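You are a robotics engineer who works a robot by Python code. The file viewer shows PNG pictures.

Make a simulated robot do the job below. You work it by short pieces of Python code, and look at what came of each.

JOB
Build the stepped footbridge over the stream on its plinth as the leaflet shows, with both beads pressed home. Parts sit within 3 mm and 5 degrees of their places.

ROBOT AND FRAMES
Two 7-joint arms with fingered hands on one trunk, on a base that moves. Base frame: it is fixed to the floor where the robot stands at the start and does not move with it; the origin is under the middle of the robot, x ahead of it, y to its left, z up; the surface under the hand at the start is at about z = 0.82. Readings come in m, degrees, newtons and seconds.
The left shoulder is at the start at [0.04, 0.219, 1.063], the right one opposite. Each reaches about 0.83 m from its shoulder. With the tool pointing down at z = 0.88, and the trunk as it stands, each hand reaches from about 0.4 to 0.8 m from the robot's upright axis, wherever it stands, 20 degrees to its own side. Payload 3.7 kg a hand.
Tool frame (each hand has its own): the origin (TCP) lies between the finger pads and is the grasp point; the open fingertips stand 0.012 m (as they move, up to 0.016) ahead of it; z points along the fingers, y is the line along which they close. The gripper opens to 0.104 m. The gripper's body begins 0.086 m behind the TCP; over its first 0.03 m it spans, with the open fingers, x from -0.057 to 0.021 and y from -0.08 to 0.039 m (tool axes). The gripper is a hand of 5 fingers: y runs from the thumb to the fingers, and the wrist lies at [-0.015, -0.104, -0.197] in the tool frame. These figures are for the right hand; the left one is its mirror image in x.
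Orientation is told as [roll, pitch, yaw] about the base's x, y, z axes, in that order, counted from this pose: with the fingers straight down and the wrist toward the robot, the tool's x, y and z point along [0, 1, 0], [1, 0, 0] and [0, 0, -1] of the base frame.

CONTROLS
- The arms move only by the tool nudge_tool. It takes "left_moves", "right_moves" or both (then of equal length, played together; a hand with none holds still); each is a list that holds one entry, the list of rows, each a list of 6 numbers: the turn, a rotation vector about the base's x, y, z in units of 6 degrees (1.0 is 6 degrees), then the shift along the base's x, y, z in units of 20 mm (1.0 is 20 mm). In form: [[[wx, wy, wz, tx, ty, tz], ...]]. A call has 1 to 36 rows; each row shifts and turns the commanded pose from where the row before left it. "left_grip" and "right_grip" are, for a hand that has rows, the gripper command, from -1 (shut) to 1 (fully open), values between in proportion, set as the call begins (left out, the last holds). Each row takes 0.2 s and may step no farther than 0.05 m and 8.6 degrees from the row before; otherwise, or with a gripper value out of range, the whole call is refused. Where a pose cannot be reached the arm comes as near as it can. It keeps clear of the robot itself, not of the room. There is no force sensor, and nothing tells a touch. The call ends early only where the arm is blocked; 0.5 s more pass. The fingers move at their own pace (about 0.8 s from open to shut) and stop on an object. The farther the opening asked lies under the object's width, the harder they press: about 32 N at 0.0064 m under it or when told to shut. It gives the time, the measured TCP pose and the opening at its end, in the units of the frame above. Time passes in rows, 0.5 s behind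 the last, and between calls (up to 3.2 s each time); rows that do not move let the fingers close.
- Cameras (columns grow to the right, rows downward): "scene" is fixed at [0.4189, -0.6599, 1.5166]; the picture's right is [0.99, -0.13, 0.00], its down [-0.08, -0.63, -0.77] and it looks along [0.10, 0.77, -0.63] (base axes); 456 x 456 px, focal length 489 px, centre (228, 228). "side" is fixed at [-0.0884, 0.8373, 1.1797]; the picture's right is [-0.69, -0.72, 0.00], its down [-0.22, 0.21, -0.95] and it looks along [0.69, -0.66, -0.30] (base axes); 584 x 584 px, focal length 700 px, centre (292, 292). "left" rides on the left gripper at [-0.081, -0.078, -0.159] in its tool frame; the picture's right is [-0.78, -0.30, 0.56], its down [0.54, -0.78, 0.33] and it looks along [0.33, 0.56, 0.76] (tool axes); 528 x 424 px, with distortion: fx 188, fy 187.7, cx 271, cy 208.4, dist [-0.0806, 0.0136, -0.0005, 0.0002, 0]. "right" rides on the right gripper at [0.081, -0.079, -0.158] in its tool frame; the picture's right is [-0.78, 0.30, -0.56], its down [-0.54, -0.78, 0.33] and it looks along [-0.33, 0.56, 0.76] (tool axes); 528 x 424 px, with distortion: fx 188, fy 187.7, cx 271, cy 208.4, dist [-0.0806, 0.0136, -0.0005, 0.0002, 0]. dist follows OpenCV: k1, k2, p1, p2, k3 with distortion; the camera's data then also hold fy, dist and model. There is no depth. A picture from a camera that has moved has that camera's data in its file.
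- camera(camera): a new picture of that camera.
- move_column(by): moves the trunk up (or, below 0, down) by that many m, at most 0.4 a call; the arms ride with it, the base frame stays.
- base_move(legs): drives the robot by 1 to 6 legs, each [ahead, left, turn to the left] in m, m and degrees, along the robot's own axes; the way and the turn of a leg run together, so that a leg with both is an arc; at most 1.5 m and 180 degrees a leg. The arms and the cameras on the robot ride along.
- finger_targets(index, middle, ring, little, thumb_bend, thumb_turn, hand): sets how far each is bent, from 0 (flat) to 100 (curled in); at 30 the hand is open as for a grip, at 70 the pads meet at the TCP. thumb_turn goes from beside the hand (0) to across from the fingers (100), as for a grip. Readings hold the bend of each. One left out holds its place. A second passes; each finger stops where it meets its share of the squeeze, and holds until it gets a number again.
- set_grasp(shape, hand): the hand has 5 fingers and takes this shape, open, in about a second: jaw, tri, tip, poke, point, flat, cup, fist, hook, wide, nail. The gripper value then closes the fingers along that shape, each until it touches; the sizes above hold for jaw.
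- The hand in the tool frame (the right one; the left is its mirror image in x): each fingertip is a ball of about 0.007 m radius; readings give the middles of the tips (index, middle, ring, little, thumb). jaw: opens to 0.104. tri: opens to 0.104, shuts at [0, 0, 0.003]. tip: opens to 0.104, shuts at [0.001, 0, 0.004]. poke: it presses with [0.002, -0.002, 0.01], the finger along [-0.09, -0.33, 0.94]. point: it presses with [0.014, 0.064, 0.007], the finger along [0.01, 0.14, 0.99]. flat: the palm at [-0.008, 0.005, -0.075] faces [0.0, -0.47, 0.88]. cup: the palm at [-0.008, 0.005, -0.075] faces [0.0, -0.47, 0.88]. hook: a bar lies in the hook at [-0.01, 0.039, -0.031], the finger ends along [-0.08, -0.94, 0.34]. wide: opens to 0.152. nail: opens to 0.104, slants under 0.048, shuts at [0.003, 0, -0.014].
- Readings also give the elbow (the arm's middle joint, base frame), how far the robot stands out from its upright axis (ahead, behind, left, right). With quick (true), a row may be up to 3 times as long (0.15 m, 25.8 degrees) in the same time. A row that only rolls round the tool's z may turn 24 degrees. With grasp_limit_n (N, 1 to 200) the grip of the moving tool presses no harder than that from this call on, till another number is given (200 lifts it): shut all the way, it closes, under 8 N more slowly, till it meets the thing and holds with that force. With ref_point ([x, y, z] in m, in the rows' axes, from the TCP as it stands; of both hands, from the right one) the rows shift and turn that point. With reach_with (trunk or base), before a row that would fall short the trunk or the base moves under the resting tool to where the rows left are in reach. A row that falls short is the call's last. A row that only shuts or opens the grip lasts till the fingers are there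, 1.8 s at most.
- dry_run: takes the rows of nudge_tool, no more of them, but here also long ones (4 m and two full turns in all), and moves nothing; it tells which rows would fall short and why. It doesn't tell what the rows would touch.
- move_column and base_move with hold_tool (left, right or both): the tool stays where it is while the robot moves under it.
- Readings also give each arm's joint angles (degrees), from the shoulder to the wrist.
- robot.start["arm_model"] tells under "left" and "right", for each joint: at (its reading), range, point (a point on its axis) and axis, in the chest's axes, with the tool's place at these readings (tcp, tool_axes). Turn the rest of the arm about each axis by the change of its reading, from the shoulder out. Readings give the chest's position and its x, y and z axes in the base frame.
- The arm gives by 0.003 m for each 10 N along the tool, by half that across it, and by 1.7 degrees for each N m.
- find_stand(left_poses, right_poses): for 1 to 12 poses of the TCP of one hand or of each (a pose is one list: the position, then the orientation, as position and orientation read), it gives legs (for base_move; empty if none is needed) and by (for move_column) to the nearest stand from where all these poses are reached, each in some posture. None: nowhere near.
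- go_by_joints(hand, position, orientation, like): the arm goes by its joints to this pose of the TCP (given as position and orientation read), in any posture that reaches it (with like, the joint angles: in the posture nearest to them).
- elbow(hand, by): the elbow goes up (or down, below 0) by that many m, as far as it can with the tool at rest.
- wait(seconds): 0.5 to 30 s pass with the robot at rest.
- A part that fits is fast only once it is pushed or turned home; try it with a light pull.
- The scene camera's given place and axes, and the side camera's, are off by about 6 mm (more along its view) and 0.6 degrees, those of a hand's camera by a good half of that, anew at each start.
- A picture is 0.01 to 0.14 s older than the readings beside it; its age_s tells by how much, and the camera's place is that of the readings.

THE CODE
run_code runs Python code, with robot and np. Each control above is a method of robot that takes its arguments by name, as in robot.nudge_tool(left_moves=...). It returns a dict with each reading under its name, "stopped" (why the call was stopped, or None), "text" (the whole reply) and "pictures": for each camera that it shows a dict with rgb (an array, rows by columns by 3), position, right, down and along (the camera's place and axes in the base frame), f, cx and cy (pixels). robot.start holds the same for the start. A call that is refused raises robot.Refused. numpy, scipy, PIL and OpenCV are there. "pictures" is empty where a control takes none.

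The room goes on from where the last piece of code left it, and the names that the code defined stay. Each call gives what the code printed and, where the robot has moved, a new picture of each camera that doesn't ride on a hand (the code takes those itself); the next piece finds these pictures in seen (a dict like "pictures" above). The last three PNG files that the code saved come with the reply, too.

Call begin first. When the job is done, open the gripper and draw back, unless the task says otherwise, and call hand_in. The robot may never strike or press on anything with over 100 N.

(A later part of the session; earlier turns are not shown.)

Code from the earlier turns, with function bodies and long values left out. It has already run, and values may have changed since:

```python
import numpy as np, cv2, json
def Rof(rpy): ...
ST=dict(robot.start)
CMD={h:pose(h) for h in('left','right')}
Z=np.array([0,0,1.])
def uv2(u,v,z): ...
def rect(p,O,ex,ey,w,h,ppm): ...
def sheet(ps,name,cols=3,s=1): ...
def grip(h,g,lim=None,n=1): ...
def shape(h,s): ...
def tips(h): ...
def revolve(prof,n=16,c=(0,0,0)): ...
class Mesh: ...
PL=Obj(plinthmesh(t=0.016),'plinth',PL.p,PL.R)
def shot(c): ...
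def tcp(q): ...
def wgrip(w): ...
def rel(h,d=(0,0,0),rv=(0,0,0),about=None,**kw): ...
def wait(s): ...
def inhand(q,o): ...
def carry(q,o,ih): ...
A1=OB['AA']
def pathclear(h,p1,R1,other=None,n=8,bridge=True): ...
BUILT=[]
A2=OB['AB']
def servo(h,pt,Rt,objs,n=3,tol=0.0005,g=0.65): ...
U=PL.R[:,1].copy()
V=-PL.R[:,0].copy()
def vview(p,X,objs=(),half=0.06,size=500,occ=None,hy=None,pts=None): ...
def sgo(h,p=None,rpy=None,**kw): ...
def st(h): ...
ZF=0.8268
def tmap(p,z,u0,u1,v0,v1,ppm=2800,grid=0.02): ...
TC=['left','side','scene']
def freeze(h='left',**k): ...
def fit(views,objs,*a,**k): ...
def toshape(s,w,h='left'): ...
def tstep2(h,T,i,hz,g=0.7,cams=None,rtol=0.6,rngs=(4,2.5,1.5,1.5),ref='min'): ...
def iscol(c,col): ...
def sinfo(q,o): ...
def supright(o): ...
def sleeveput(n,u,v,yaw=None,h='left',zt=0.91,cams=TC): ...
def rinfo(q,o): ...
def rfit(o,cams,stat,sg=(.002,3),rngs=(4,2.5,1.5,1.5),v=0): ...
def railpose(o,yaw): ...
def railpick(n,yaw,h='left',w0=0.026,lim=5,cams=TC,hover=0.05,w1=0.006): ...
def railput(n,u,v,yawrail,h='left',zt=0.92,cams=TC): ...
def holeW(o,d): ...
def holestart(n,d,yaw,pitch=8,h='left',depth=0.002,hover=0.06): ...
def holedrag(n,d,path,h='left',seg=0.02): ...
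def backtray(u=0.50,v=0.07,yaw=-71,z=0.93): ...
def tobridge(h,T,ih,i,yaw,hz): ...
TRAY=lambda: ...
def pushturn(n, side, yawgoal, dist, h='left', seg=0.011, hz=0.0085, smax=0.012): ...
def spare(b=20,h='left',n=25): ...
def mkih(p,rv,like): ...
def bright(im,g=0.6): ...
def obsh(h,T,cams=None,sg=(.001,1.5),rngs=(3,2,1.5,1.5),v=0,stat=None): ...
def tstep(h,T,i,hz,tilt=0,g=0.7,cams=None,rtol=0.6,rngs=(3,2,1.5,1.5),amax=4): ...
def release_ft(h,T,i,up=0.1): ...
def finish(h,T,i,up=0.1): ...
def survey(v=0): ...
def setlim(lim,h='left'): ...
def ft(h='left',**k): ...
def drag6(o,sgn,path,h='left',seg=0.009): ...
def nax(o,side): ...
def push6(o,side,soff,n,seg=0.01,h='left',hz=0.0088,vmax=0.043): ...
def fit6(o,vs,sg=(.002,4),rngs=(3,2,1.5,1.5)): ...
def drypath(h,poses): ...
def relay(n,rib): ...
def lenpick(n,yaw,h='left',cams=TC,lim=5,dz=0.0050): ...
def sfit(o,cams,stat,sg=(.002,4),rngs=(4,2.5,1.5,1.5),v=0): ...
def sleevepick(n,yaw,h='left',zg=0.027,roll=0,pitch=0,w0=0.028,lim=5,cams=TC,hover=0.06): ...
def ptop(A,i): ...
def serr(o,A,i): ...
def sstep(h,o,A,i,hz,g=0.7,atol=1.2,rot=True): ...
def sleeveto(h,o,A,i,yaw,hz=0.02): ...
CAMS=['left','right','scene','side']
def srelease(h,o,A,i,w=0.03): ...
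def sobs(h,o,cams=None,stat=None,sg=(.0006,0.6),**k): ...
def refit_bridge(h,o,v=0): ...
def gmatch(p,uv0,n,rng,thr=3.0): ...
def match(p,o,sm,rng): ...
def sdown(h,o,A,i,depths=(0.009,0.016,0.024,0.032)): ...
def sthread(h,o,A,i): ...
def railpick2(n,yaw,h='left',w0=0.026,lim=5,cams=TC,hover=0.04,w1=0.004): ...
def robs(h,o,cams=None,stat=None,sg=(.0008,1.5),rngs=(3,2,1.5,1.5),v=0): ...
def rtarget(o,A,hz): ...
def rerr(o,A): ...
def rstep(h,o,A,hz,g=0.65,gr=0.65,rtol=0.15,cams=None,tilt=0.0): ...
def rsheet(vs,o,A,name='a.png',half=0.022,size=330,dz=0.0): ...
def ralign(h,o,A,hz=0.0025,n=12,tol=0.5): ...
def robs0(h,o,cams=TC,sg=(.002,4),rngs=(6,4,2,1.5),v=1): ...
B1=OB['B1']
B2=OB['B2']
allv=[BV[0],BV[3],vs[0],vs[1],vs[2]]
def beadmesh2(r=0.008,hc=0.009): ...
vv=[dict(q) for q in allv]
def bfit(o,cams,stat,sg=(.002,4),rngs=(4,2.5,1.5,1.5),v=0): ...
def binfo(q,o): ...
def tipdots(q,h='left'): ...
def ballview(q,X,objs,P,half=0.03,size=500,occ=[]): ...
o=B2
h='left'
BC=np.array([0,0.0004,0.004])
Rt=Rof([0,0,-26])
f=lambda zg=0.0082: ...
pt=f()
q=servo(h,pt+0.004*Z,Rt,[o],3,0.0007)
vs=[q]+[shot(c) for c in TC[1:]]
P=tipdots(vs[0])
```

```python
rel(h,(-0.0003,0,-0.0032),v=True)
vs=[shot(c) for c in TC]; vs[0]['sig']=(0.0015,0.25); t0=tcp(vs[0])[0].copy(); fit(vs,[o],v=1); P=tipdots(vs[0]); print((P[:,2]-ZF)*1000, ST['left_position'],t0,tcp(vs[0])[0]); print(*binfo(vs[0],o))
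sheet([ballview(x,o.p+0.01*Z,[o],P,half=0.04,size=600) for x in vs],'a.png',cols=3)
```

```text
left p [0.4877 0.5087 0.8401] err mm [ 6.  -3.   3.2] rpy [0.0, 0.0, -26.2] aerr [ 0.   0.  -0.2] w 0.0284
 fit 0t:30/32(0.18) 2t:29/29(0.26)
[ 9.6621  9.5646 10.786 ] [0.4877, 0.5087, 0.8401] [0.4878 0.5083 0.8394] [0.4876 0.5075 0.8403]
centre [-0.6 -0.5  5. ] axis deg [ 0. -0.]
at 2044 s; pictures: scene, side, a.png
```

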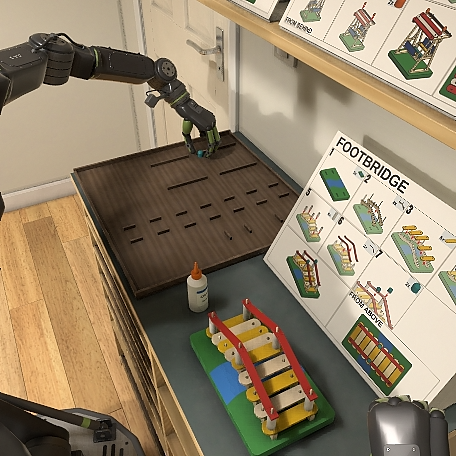

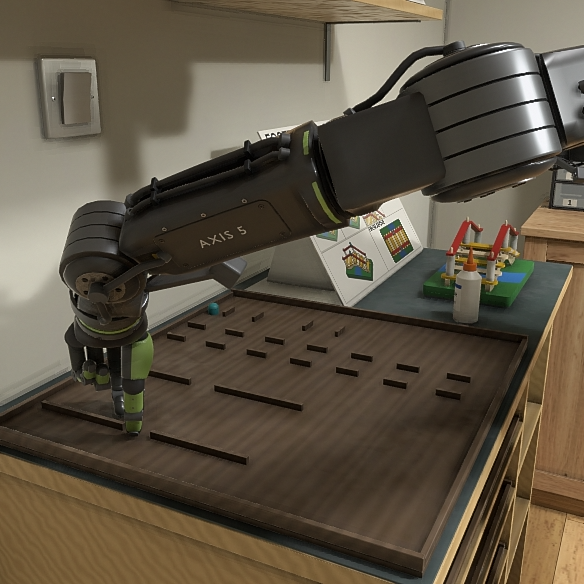

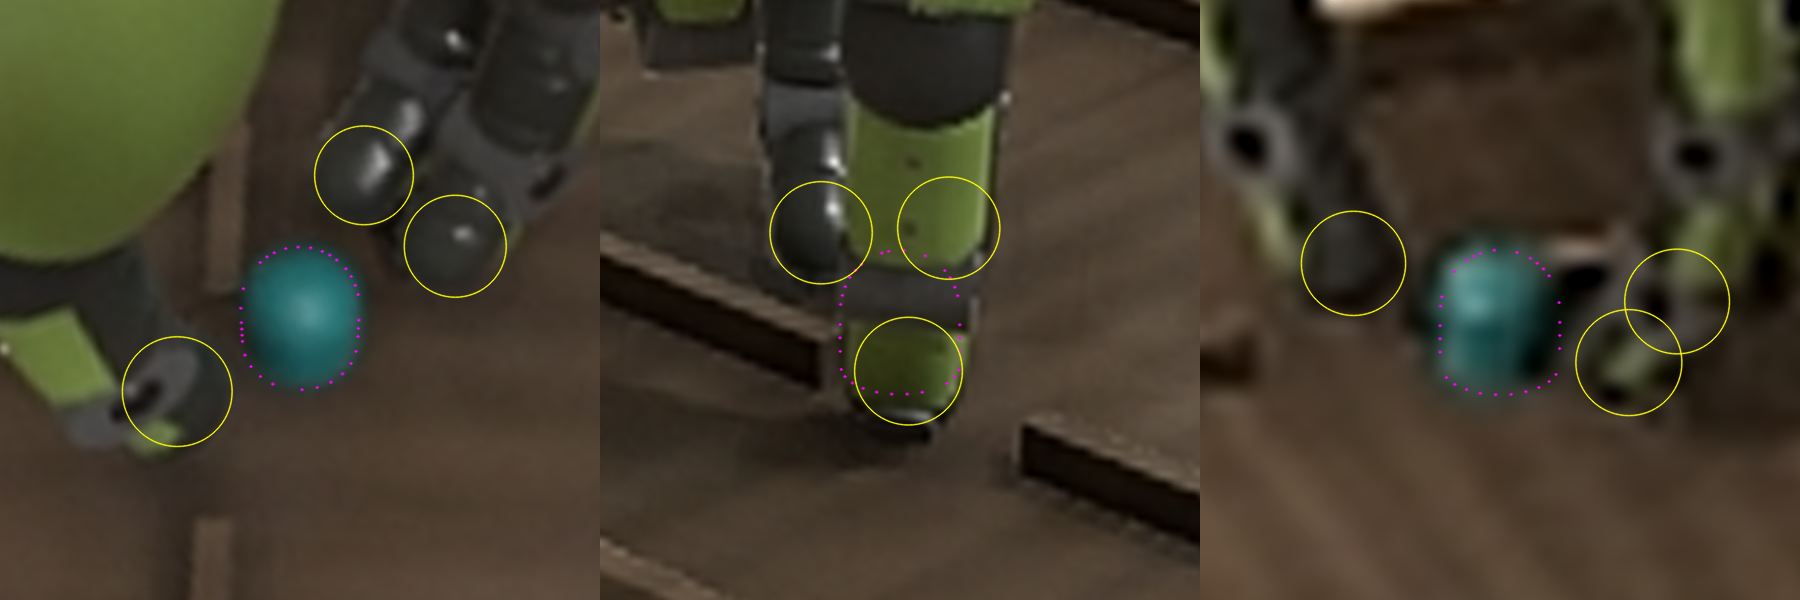

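```python
grip(h,wgrip(0.006),lim=5); wait(1.5); print('w',ST[h+'_gripper_width'],(tips(h)[[0,1,4]]*1000).round(1).tolist())
vs=bfit(o,TC,[],sg=(.001,3),v=1); o.ih=inhand(vs[0],o); print(*binfo(vs[0],o))
ims=[ballview(x,o.p+0.01*Z,[o],tipdots(vs[0]),half=0.03,size=500) for x in vs]
rel(h,(0,0,0.014),step=0.005,v=False); freeze()
def bobs0(h,o,cams=TC,sg=(.001,3),rngs=(4,2.5,1.5,1.5),v=1):
    vs=[shot(c) for c in cams]; vs[0]['sig']=(0.0015,0.25); carry(vs[0],o,o.ih)
    fit(vs,[o],{o:[sg[0]]*3+[sg[1],sg[1],0.001]},v=v,rngs=rngs); o.ih=inhand(vs[0],o); return vs
vs=bobs0(h,o); print(*binfo(vs[0],o),'w',ST[h+'_gripper_width'],(tips(h)[[0,1,4]]*1000).round(1).tolist(),(o.p[2]-ZF)*1000)
ims+=[ballview(x,o.p+0.01*Z,[o],tipdots(vs[0]),half=0.03,size=500) for x in vs]
sheet(ims,'a.png',cols=3)
```

```text
w 0.0116 [[-9.5, 12.3, 3.2], [8.8, 12.6, 3.3], [0.7, -11.3, 2.8]]
 fit 0t:22/32(0.14) 2t:22/29(0.10)
centre [-0.5  0.5  4.1] axis deg [ 0.7 -0.3]
 fit 0t:23/32(0.15) 2t:23/29(0.16)
centre [-0.3  1.1  5.3] axis deg [ 0.8 -1. ] w 0.011 [[-9.5, 12.3, 3.2], [8.8, 12.6, 3.7], [0.7, -11.3, 2.8]] 12.656222151230413
at 2049 s; pictures: scene, side, a.png
```

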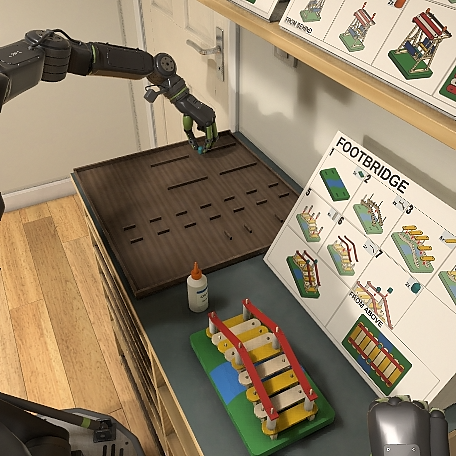

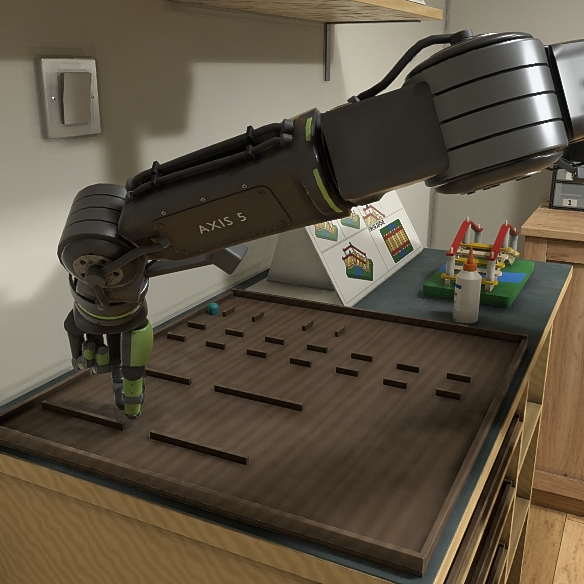

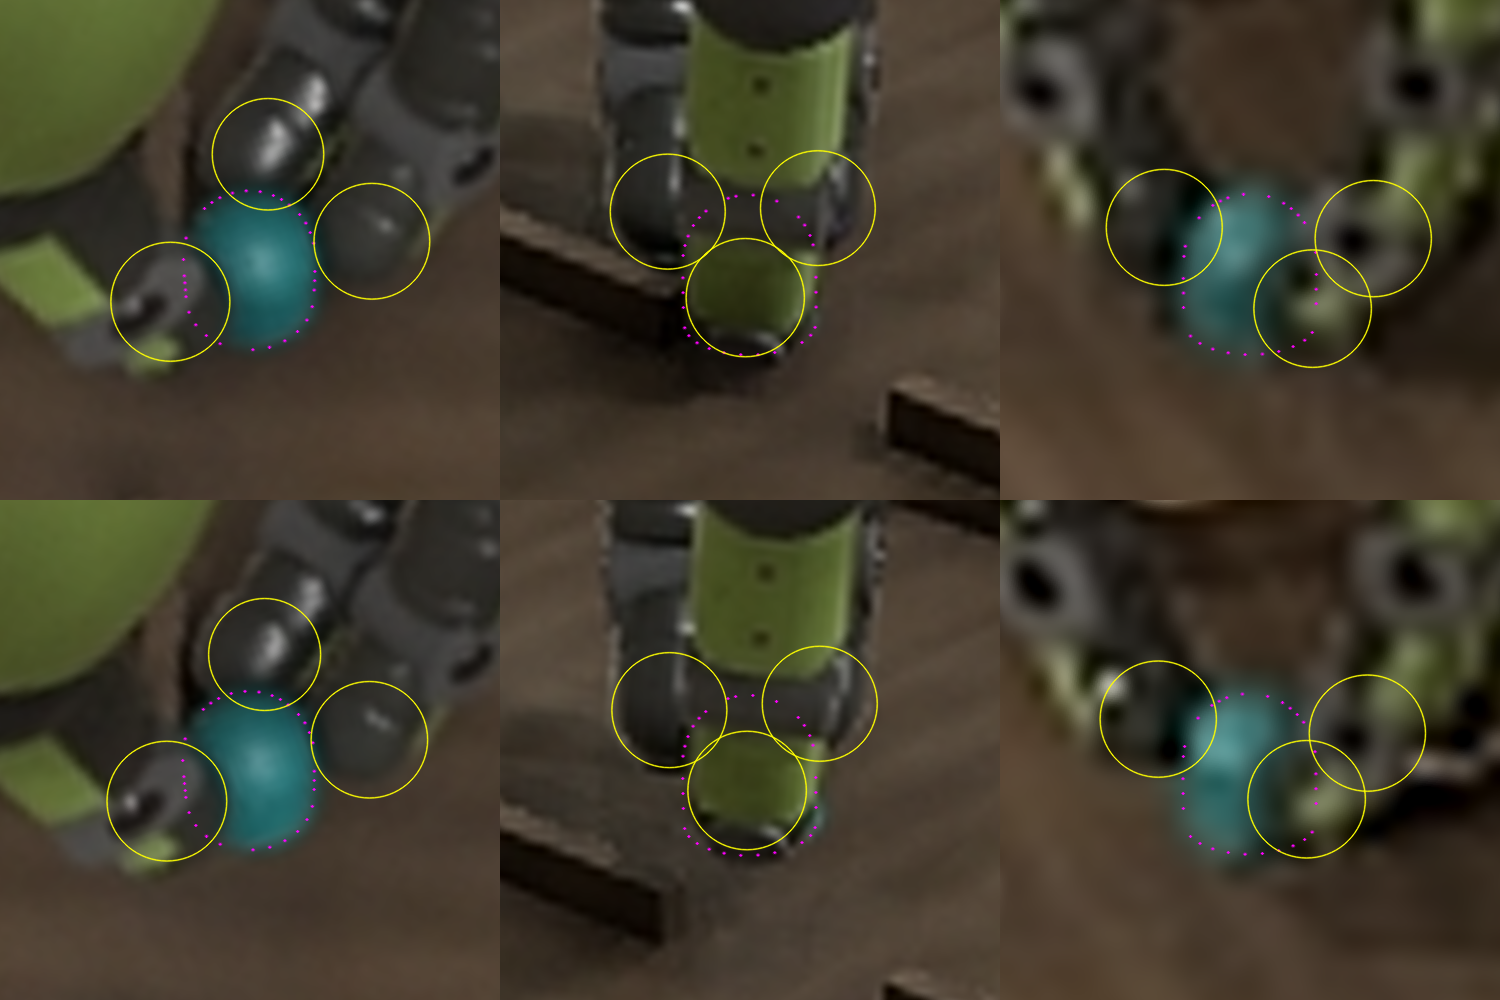

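```python
p,R=CMD[h]; sgo(h,np.r_[p[:2],0.885],R,step=0.01); wait(1)
vs=bobs0(h,o); print(*binfo(vs[0],o),'w',ST[h+'_gripper_width'],(tips(h)[[0,1,4]]*1000).round(1).tolist())
sgo(h,uv2(0.53,0.2,0.90),(0,0,19),step=0.015,astep=3); st(h)
vs=bobs0(h,o); print(*binfo(vs[0],o),'w',ST[h+'_gripper_width'],(tips(h)[[0,1,4]]*1000).round(1).tolist())
sheet([ballview(x,o.p+0.01*Z,[o],tipdots(vs[0]),half=0.03,size=500) for x in vs],'a.png',cols=3)
```

```text
fit 0t:24/32(0.18) 2t:21/29(0.16)
centre [-0.1  1.1  5.6] axis deg [ 0.7 -2.1] w 0.0109 [[-9.5, 12.3, 3.2], [8.8, 12.6, 3.7], [0.7, -11.3, 2.8]]
left [0.441 0.359 0.904] elbow [0.0765, 0.4377, 1.1964] q [66.9, 93.2, -86.6, 116.6, 48.4, -48.5, 60.7] clear (np.float64(0.024), 'tray')
 fit 0t:15/32(0.26) 1t:24/31(0.33) 2t:32/32(0.15)
centre [-1.   1.7  5.4] axis deg [-0.3 -1.3] w 0.0109 [[-9.5, 12.3, 3.2], [8.4, 10.1, 3.3], [0.7, -11.3, 2.8]]
at 2054 s; pictures: scene, side, a.png
```

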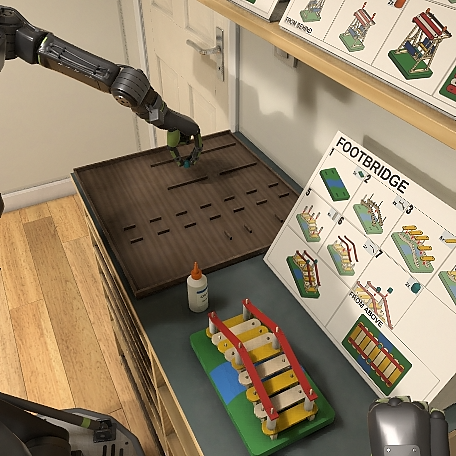

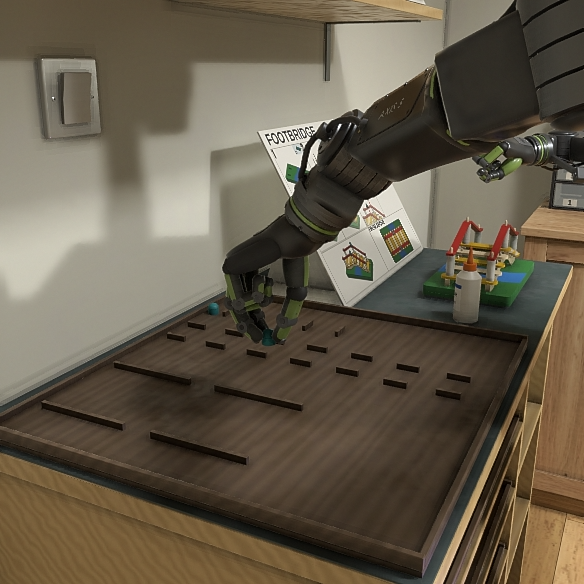

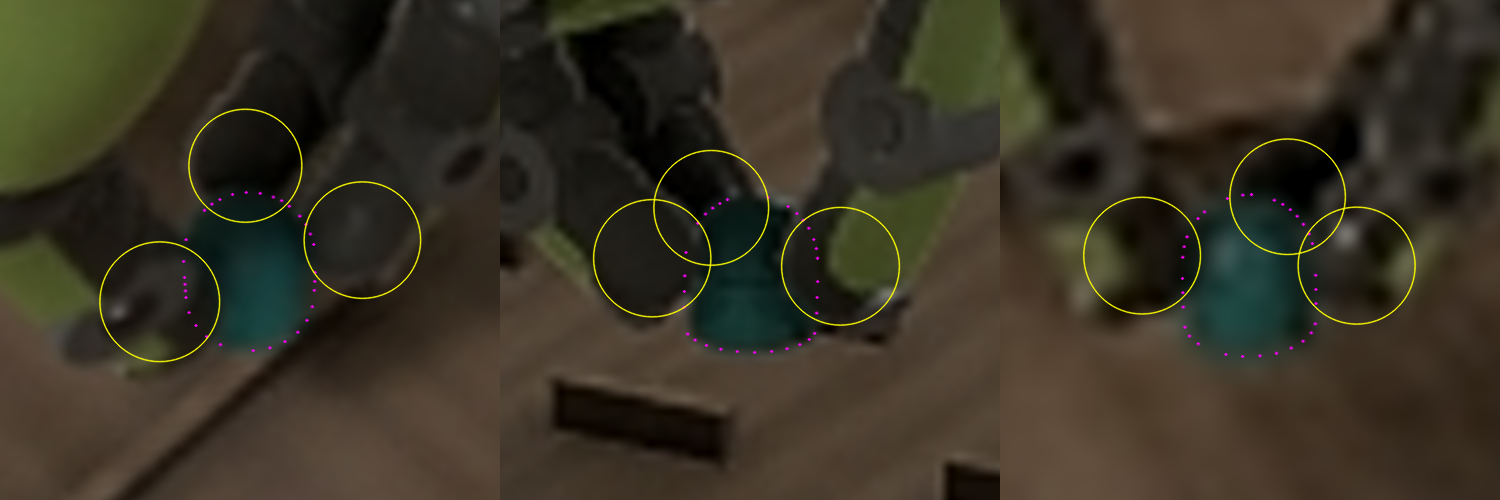

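```python
sgo(h,uv2(0.48,0.20,0.86),(0,0,19),step=0.015)
for k in range(3):
    vs=bobs0(h,o,v=0); print(*binfo(vs[0],o),'w',ST[h+'_gripper_width'],(tips(h)[[0,1,4]]*1000).round(1).tolist()); wait(3)
vs=bobs0(h,o); print(*binfo(vs[0],o),'w',ST[h+'_gripper_width'],(tips(h)[[0,1,4]]*1000).round(1).tolist())
print({k:v for k,v in ST.items() if 'left' in k and ('finger' in k or 'bend' in k)})
sheet([ballview(x,o.p+0.01*Z,[o],tipdots(vs[0]),half=0.03,size=500) for x in vs],'a.png',cols=3)
```

```text
centre [-0.6  1.4  5.1] axis deg [0.  0.4] w 0.0109 [[-9.5, 12.3, 3.2], [8.4, 10.1, 3.3], [0.7, -11.3, 2.8]]
centre [-0.6  2.   5.6] axis deg [-1.   2.9] w 0.0109 [[-9.5, 12.3, 3.2], [8.4, 10.1, 3.3], [0.7, -11.3, 2.8]]
centre [-0.6  2.   5.5] axis deg [-1.2  4.2] w 0.0109 [[-9.5, 12.3, 3.2], [8.4, 10.1, 3.3], [0.7, -11.3, 2.8]]
 fit 0t:20/33(0.21) 1t:20/30(0.35) 2t:30/33(0.17)
centre [-0.6  2.2  5.8] axis deg [-2.2  5.5] w 0.0109 [[-9.5, 12.3, 3.2], [8.4, 10.1, 3.3], [0.7, -11.3, 2.8]]
{'left_bend': [65.0, 67.0, 100.0, 100.0, 67.0, 100.0], 'left_fingertips': [[-0.0095, 0.0123, 0.0032], [0.0084, 0.0101, 0.0033], [0.025, -0.0091, -0.0626], [0.0356, -0.0071, -0.0684], [0.0007, -0.0113, 0.0028]]}
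at 2066 s; pictures: scene, side, a.png
```

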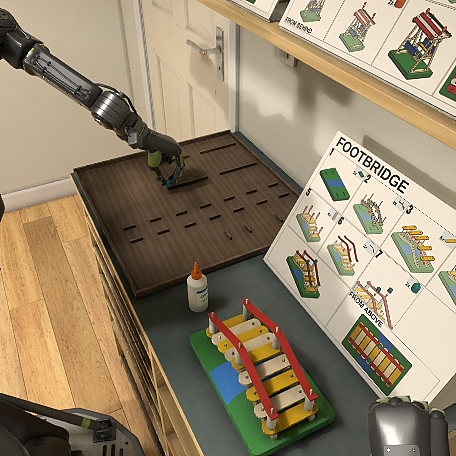

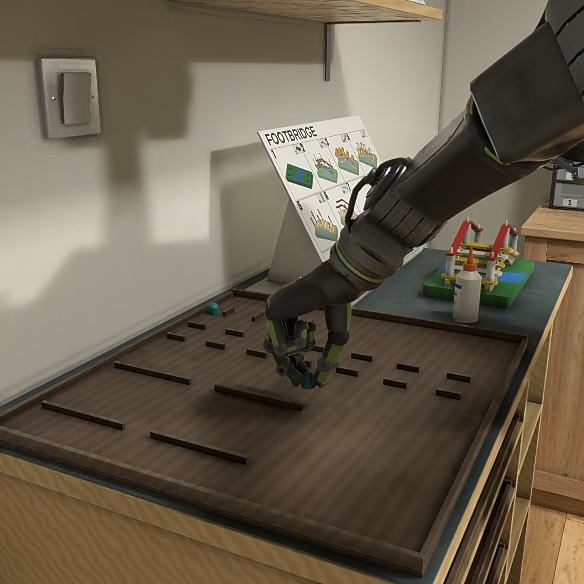

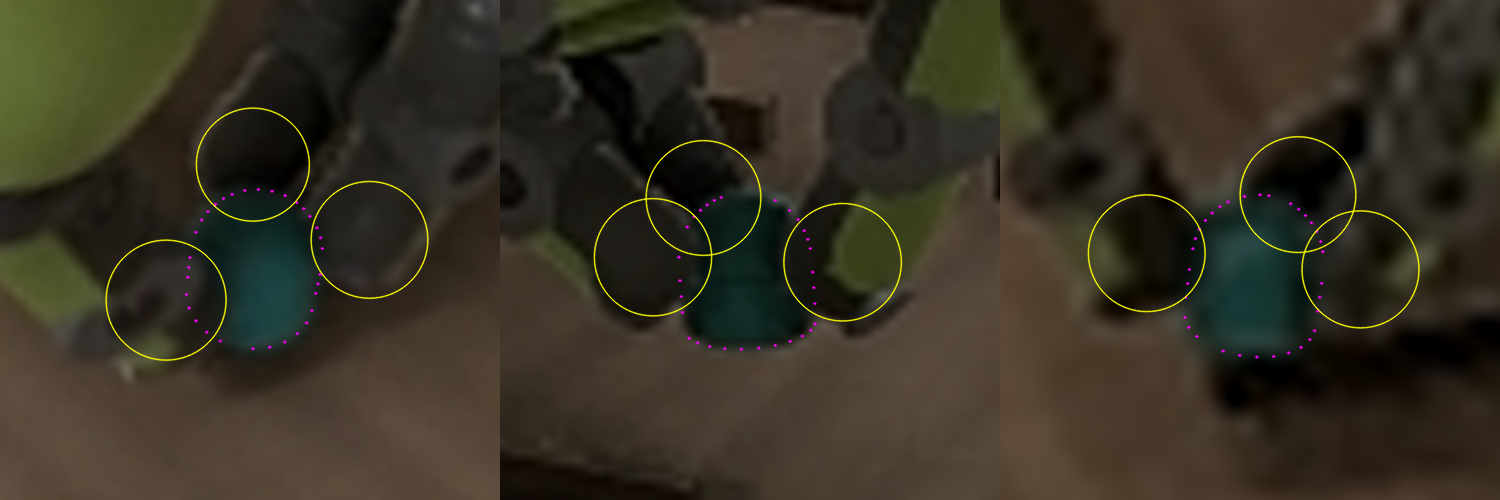

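```python
Rh0=Rof([0,0,19]); o.ih=(np.array([-0.0006,0.0012,0.0051+0.0085]),Rh0.T@np.eye(3))
def bobs(h,o,cams=None,stat=None,sg=(.0008,0.3),rngs=(3,2,1.5,1.5),v=0,keep=0.6):
    cams=cams or CAMS; stat=[PL]+BUILT if stat is None else stat
    vs=[shot(c) for c in cams]; vs[0]['sig']=(0.0015,0.25); carry(vs[0],o,o.ih); fit(vs,stat,v=0,occ=[o]); carry(vs[0],o,o.ih)
    fit(vs,[o]+stat,{o:[sg[0]]*3+[sg[1],sg[1],0.001]},v=v,rngs=rngs); ih=inhand(vs[0],o); o.last=ih[0]
    o.ih=(keep*o.ih[0]+(1-keep)*ih[0],o.ih[1]); carry(vs[0],o,o.ih); return vs
def bstep(h,o,A,hz,g=0.65,**k):
    e=serr(o,A,0); d=-(e[0]*U+e[1]*V)/1000; d*=g if np.abs(d).max()<0.002 else 0.95; d=d+(hz-e[2]/1000)*Z
    rel(h,d,v=False,step=0.008); vs=bobs(h,o,**k); e=serr(o,A,0); print('h%.1f'%(hz*1000),e.round(2).tolist(),'ih',(o.ih[0]*1000).round(2),'last',(o.last*1000).round(2)); return vs,e
sgo(h,uv2(0.49,0.12,0.93),Rh0,step=0.02); sgo(h,uv2(0.48,0.0,0.985),Rh0,step=0.02)
ph=ptop(A1,0)+0.02*Z-Rh0@o.ih[0]; w=np.r_[ph[:2],0.985]; print(pathclear(h,w,Rh0))
sgo(h,w,Rh0,step=0.02); st(h)
vs=bobs(h,o,v=1,keep=0.3); print(serr(o,A1,0).round(2),(o.last*1000).round(2))
vs,e=bstep(h,o,A1,0.015); vs,e=bstep(h,o,A1,0.008)
sheet([vview(q,ptop(A1,0)+0.008*Z,[o,A1],half=0.025,size=480) for q in vs[:4]]+[vview(q,ptop(A1,0)+0.008*Z,[],half=0.025,size=480) for q in vs[:4]],'a.png',cols=4)
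```

```text
(np.float64(0.02499999999999994), 'bridge')
left [ 0.554 -0.195  0.988] elbow [0.3882, 0.0772, 1.1775] q [87.2, -4.5, -87.3, 77.9, 49.9, -98.4, 97.2] clear (np.float64(0.109), 'shelf')
 fit 0t:25/32(0.14) 0p:194/261(0.11) 0w:18/34(0.18) 0w:3/14(0.42) 0y:55/58(0.14) 0y:27/30(0.08) 0y:35/36(0.15) 0y:57/59(0.07) 0y:49/57(0.49) 0w:28/30(0.06) 0w:28/28(0.10) 0w:50/50(0.17) 0w:47/49(0.09) 0w:9/19(0.08) 0w:7/20(0.10) 0w:10/19(0.41) 0r:180/194(0.30) 0r:190/192(0.21) 1t:14/24(0.24) 1p:106/179(0.14) 1w:26/47(0.27) 1w:26/52(0.19) 1y:72/73(0.09) 1y:6/7(0.16) 1y:5/5(0.14) 1y:70/72(0.09) 1y:41/52(0.11) 1w:9/9(0.18) 1w:34/35(0.09) 1w:42/42(0.08) 1w:19/25(0.35) 1w:11/25(0.11) 1w:15/26(0.06) 1w:15/17(0.04) 1w:23/31(0.16) 1w:25/36(0.19) 1r:120/169(0.29) 1r:129/150(0.26) 2t:26/34(0.18) 2p:154/225(0.10) 2w:26/59(0.16) 2w:19/40(0.17) 2y:70/72(0.10) 2y:27/30(0.06) 2y:47/48(0.07) 2y:65/66(0.13) 2y:48/57(0.13) 2w:31/31(0.08) 2w:32/34(0.11) 2w:41/43(0.10) 2w:42/44(0.17) 2w:18/23(0.19) 2w:16/22(0.16) 2w:4/22(0.13) 2w:15/21(1.02) 2w:24/29(0.16) 2w:25/28(0.19) 2r:186/194(0.16) 2r:185/195(0.21) 3t:22/26(0.33) 3p:139/282(0.14) 3w:16/43(1.63) 3w:29/38(0.18) 3y:30/74(0.14) 3y:43/61(0.09) 3y:19/22(0.13) 3w:16/16(0.08) 3w:19/44(0.10) 3w:7/8(0.11) 3w:18/29(0.12) 3w:18/28(0.11) 3w:5/15(0.37) 3w:12/15(0.16) 3w:10/19(0.17) 3r:138/145(0.19) 3r:120/141(0.22)
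[ 6.61 -5.   35.37  0.21 -0.24] [-0.37  1.91 14.05]
h15.0 [0.56, -1.79, 16.13, 0.12, -0.21] ih [-0.36  1.75 13.96] last [-0.25  1.84 14.02]
h8.0 [1.28, -0.09, 8.24, 0.11, -0.16] ih [-0.33  1.83 14.1 ] last [-0.28  1.95 14.31]
at 2076 s; pictures: scene, side, a.png
```

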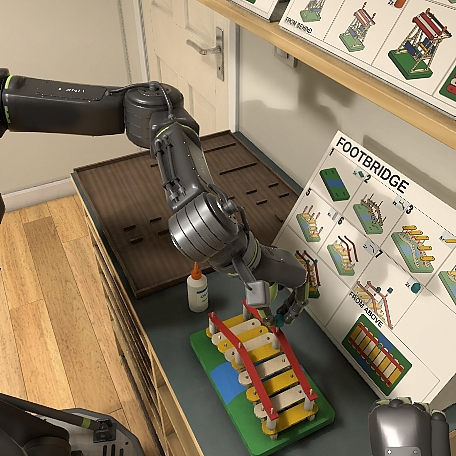

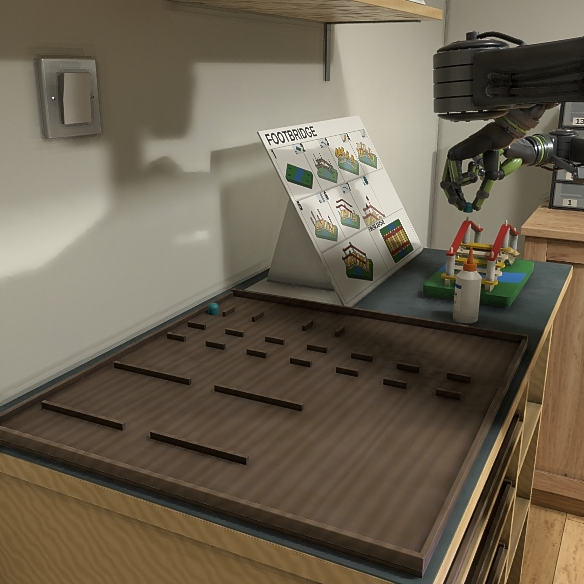

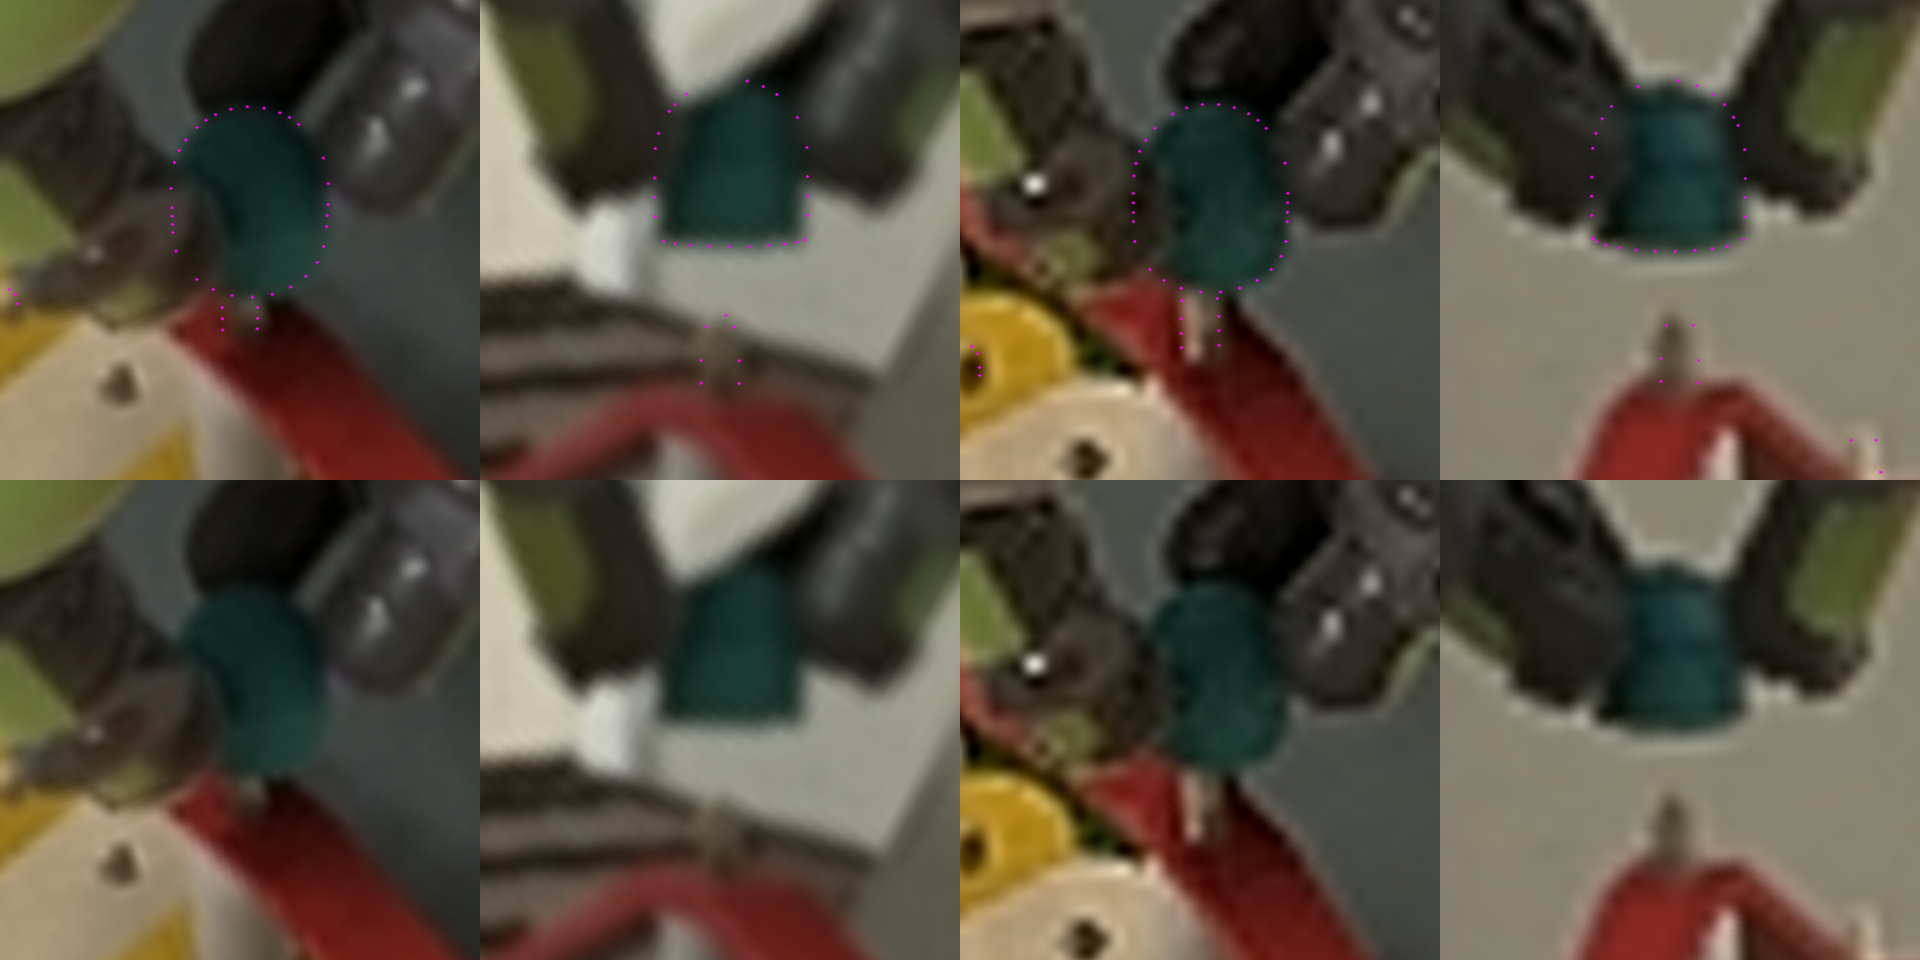

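```python
def lateral(q,X,dzs,half=0.007,mode='post'):
    # horizontal profile through X+dz*Z in the plane facing the camera
    d=X-q['position']; d/=np.linalg.norm(d); ex=np.cross(d,Z); ex/=np.linalg.norm(ex)
    im=rect(q,X-half*ex+dzs[1]*Z,ex,-Z,2*half,dzs[1]-dzs[0],10000).astype(np.float32)
    return ex,im.mean(0)
import matplotlib
```

```text
Traceback (most recent call last):
  File "code232", line 6, in <module>
    import matplotlib
ModuleNotFoundError: No module named 'matplotlib'
at 2076 s; pictures: none, as the robot has not moved
```

```python
def lateral(q,X,dzs,half=0.012):
    d=X-q['position']; d/=np.linalg.norm(d); ex=np.cross(d,Z); ex/=np.linalg.norm(ex)
    im=rect(q,X-half*ex+dzs[1]*Z,ex,-Z,2*half,dzs[1]-dzs[0],10000).astype(np.float32)
    return ex,im.mean(0)
def plotp(profs,name):
    out=[]
    for pr in profs:
        im=np.full((300,720,3),255,np.uint8)
        for k in range(-12,13): cv2.line(im,(360+k*30,0),(360+k*30,300),(150,150,150) if k==0 else (225,225,225),1)
        for c,col in enumerate([(255,0,0),(0,160,0),(0,0,255)]):
            cv2.polylines(im,[np.c_[(np.arange(len(pr))+0.5)*720/len(pr),299-pr[:,c]*1.15].astype(np.int32)],False,col,1,cv2.LINE_AA)
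        out.append(im)
    sheet(out,name,cols=2)
profs=[]
for q in (vs[1],vs[3]):
    ex,pr=lateral(q,ptop(A1,0),(-0.005,-0.002)); profs.append(pr); print('ex uv',(ex@U).round(2),(ex@V).round(2))
    ex,pr=lateral(q,o.p,(0.0012,0.003)); profs.append(pr)
plotp(profs,'a.png')
pA=(A1.p.copy(),A1.R.copy(),A2.p.copy(),A2.R.copy())
v2=[dict(q) for q in vs]
fit(v2,[PL]+BUILT,{A1:[.0004]*3+[.7,.15,.15],A2:[.0004]*3+[.7,.15,.15]},v=0,rngs=(2,1.5,1.5),occ=[o])
for A in (A1,A2): print([((ptop(A,i)-PL.p)@np.c_[U,V,Z]*1000).round(2).tolist() for i in (4,0,-4)])
A1.p,A1.R,A2.p,A2.R=pA
```

```text
ex uv 0.9 -0.43
ex uv -0.98 -0.22
[[31.02, 96.22, 62.86], [31.02, 0.18, 94.75], [31.36, -95.78, 62.63]]
[[-32.74, 95.89, 62.59], [-32.83, -0.1, 94.6], [-32.52, -96.11, 62.61]]
at 2076 s; pictures: a.png
```

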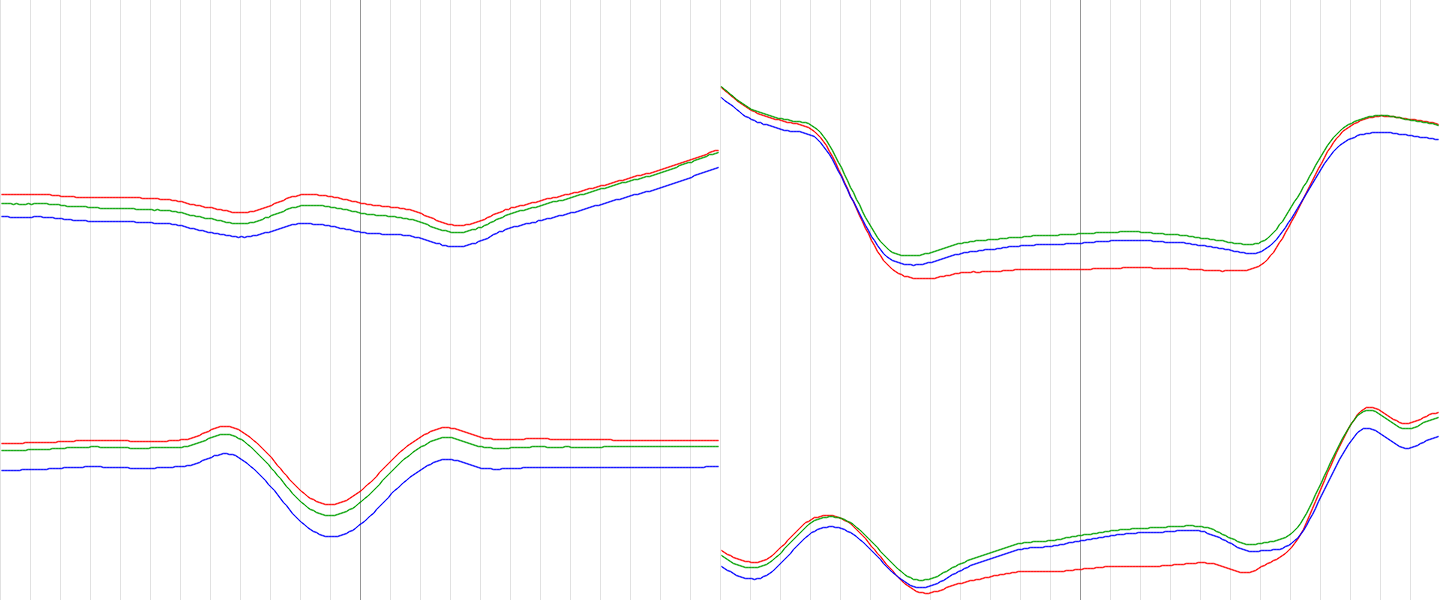

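```python
def balign(h,o,A,hz=0.0022,tol=0.4,n=14):
    for k in range(n):
        vs,e=bstep(h,o,A,hz,g=0.6)
        if np.linalg.norm(e[:2])<tol and e[2]>0.3: return vs,e,True
    return vs,e,False
def bsheet(vs,o,A,dz=0.004): sheet([vview(q,ptop(A,0)+dz*Z,[o,A],half=0.022,size=450) for q in vs[:4]]+[vview(q,ptop(A,0)+dz*Z,[],half=0.022,size=450) for q in vs[:4]],'a.png',cols=4)
vs,e,ok=balign(h,o,A1); print(ok)
if ok: vs,e=bstep(h,o,A1,-0.0028,g=0.5,keep=0.0)
print(ST[h+'_gripper_width'],(tips(h)[[0,1,4]]*1000).round(1).tolist())
bsheet(vs,o,A1)
```

```text
h2.2 [0.18, 0.41, 1.93, 0.17, -0.16] ih [-0.4   1.85 14.03] last [-0.51  1.88 13.93]
h2.2 [0.28, -0.21, 2.1, 0.12, -0.16] ih [-0.37  1.86 14.01] last [-0.33  1.87 13.99]
True
h-2.8 [0.19, -0.01, -2.51, 0.15, -0.11] ih [-0.03  1.88 14.46] last [-0.03  1.88 14.46]
0.0084 [[-8.1, 12.7, 3.2], [8.4, 10.1, 3.3], [-0.3, -10.3, 2.2]]
at 2078 s; pictures: scene, side, a.png
```

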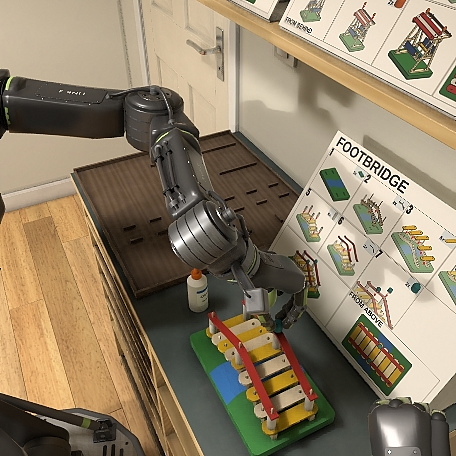

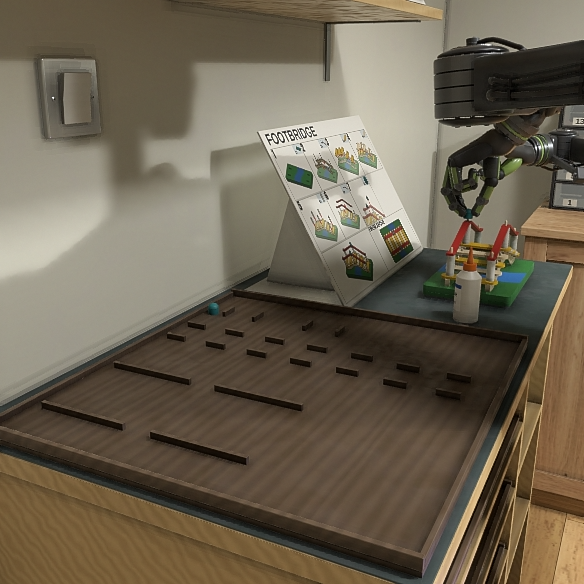

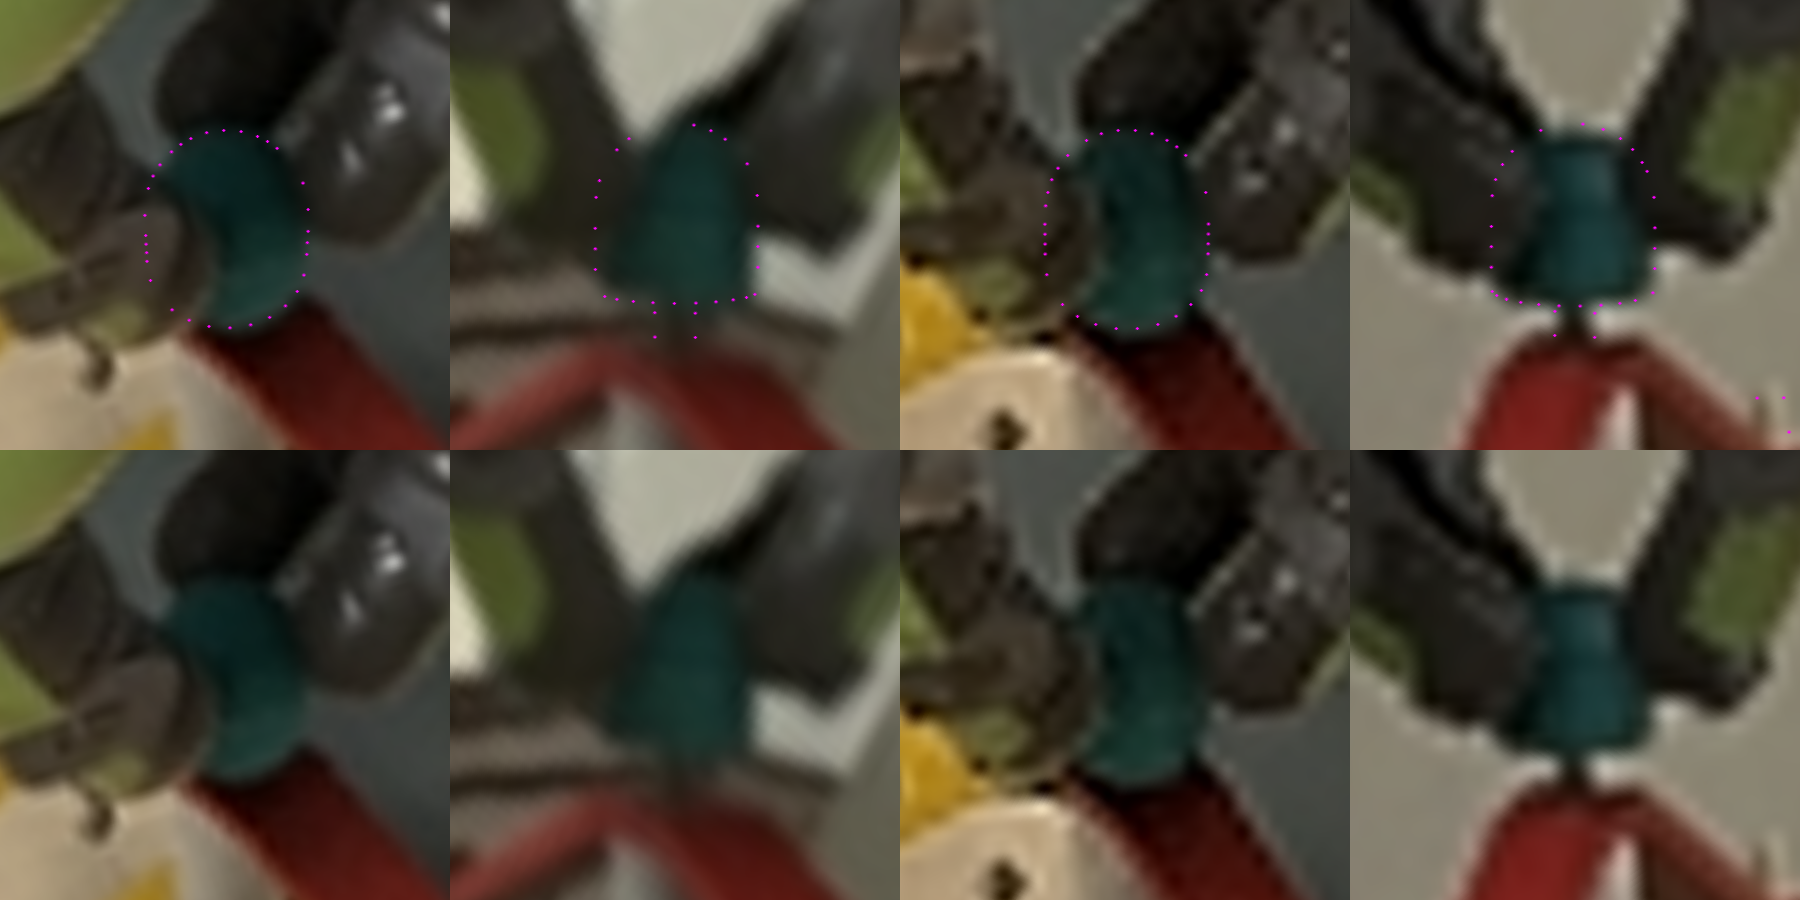

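```python
for hz in (-0.0055,-0.008):
    vs,e=bstep(h,o,A1,hz,g=0.5,keep=0.0,sg=(.0015,0.3),rngs=(4,2.5,1.5,1.5)); print(ST[h+'_gripper_width'],(tips(h)[[0,1,4]]*1000).round(1).tolist(),ST['left_position'],CMD[h][0])
    if e[2]>hz*1000+2: break
bsheet(vs,o,A1,dz=0)
```

```text
h-5.5 [0.08, -0.11, -5.79, 0.06, -0.12] ih [-0.19  1.82 14.4 ] last [-0.19  1.82 14.4 ]
0.0084 [[-8.1, 12.7, 3.2], [8.4, 10.1, 3.3], [-0.3, -10.3, 2.2]] [0.5463, -0.1931, 0.9451] [ 0.5382 -0.1887  0.9428]
h-8.0 [0.14, 0.06, -7.56, 0.09, -0.1] ih [-0.17  2.02 14.4 ] last [-0.17  2.02 14.4 ]
0.0084 [[-8.1, 12.7, 3.2], [8.4, 10.1, 3.3], [-0.3, -10.3, 2.2]] [0.5463, -0.1925, 0.9442] [ 0.5382 -0.1887  0.9406]
at 2079 s; pictures: scene, side, a.png
```

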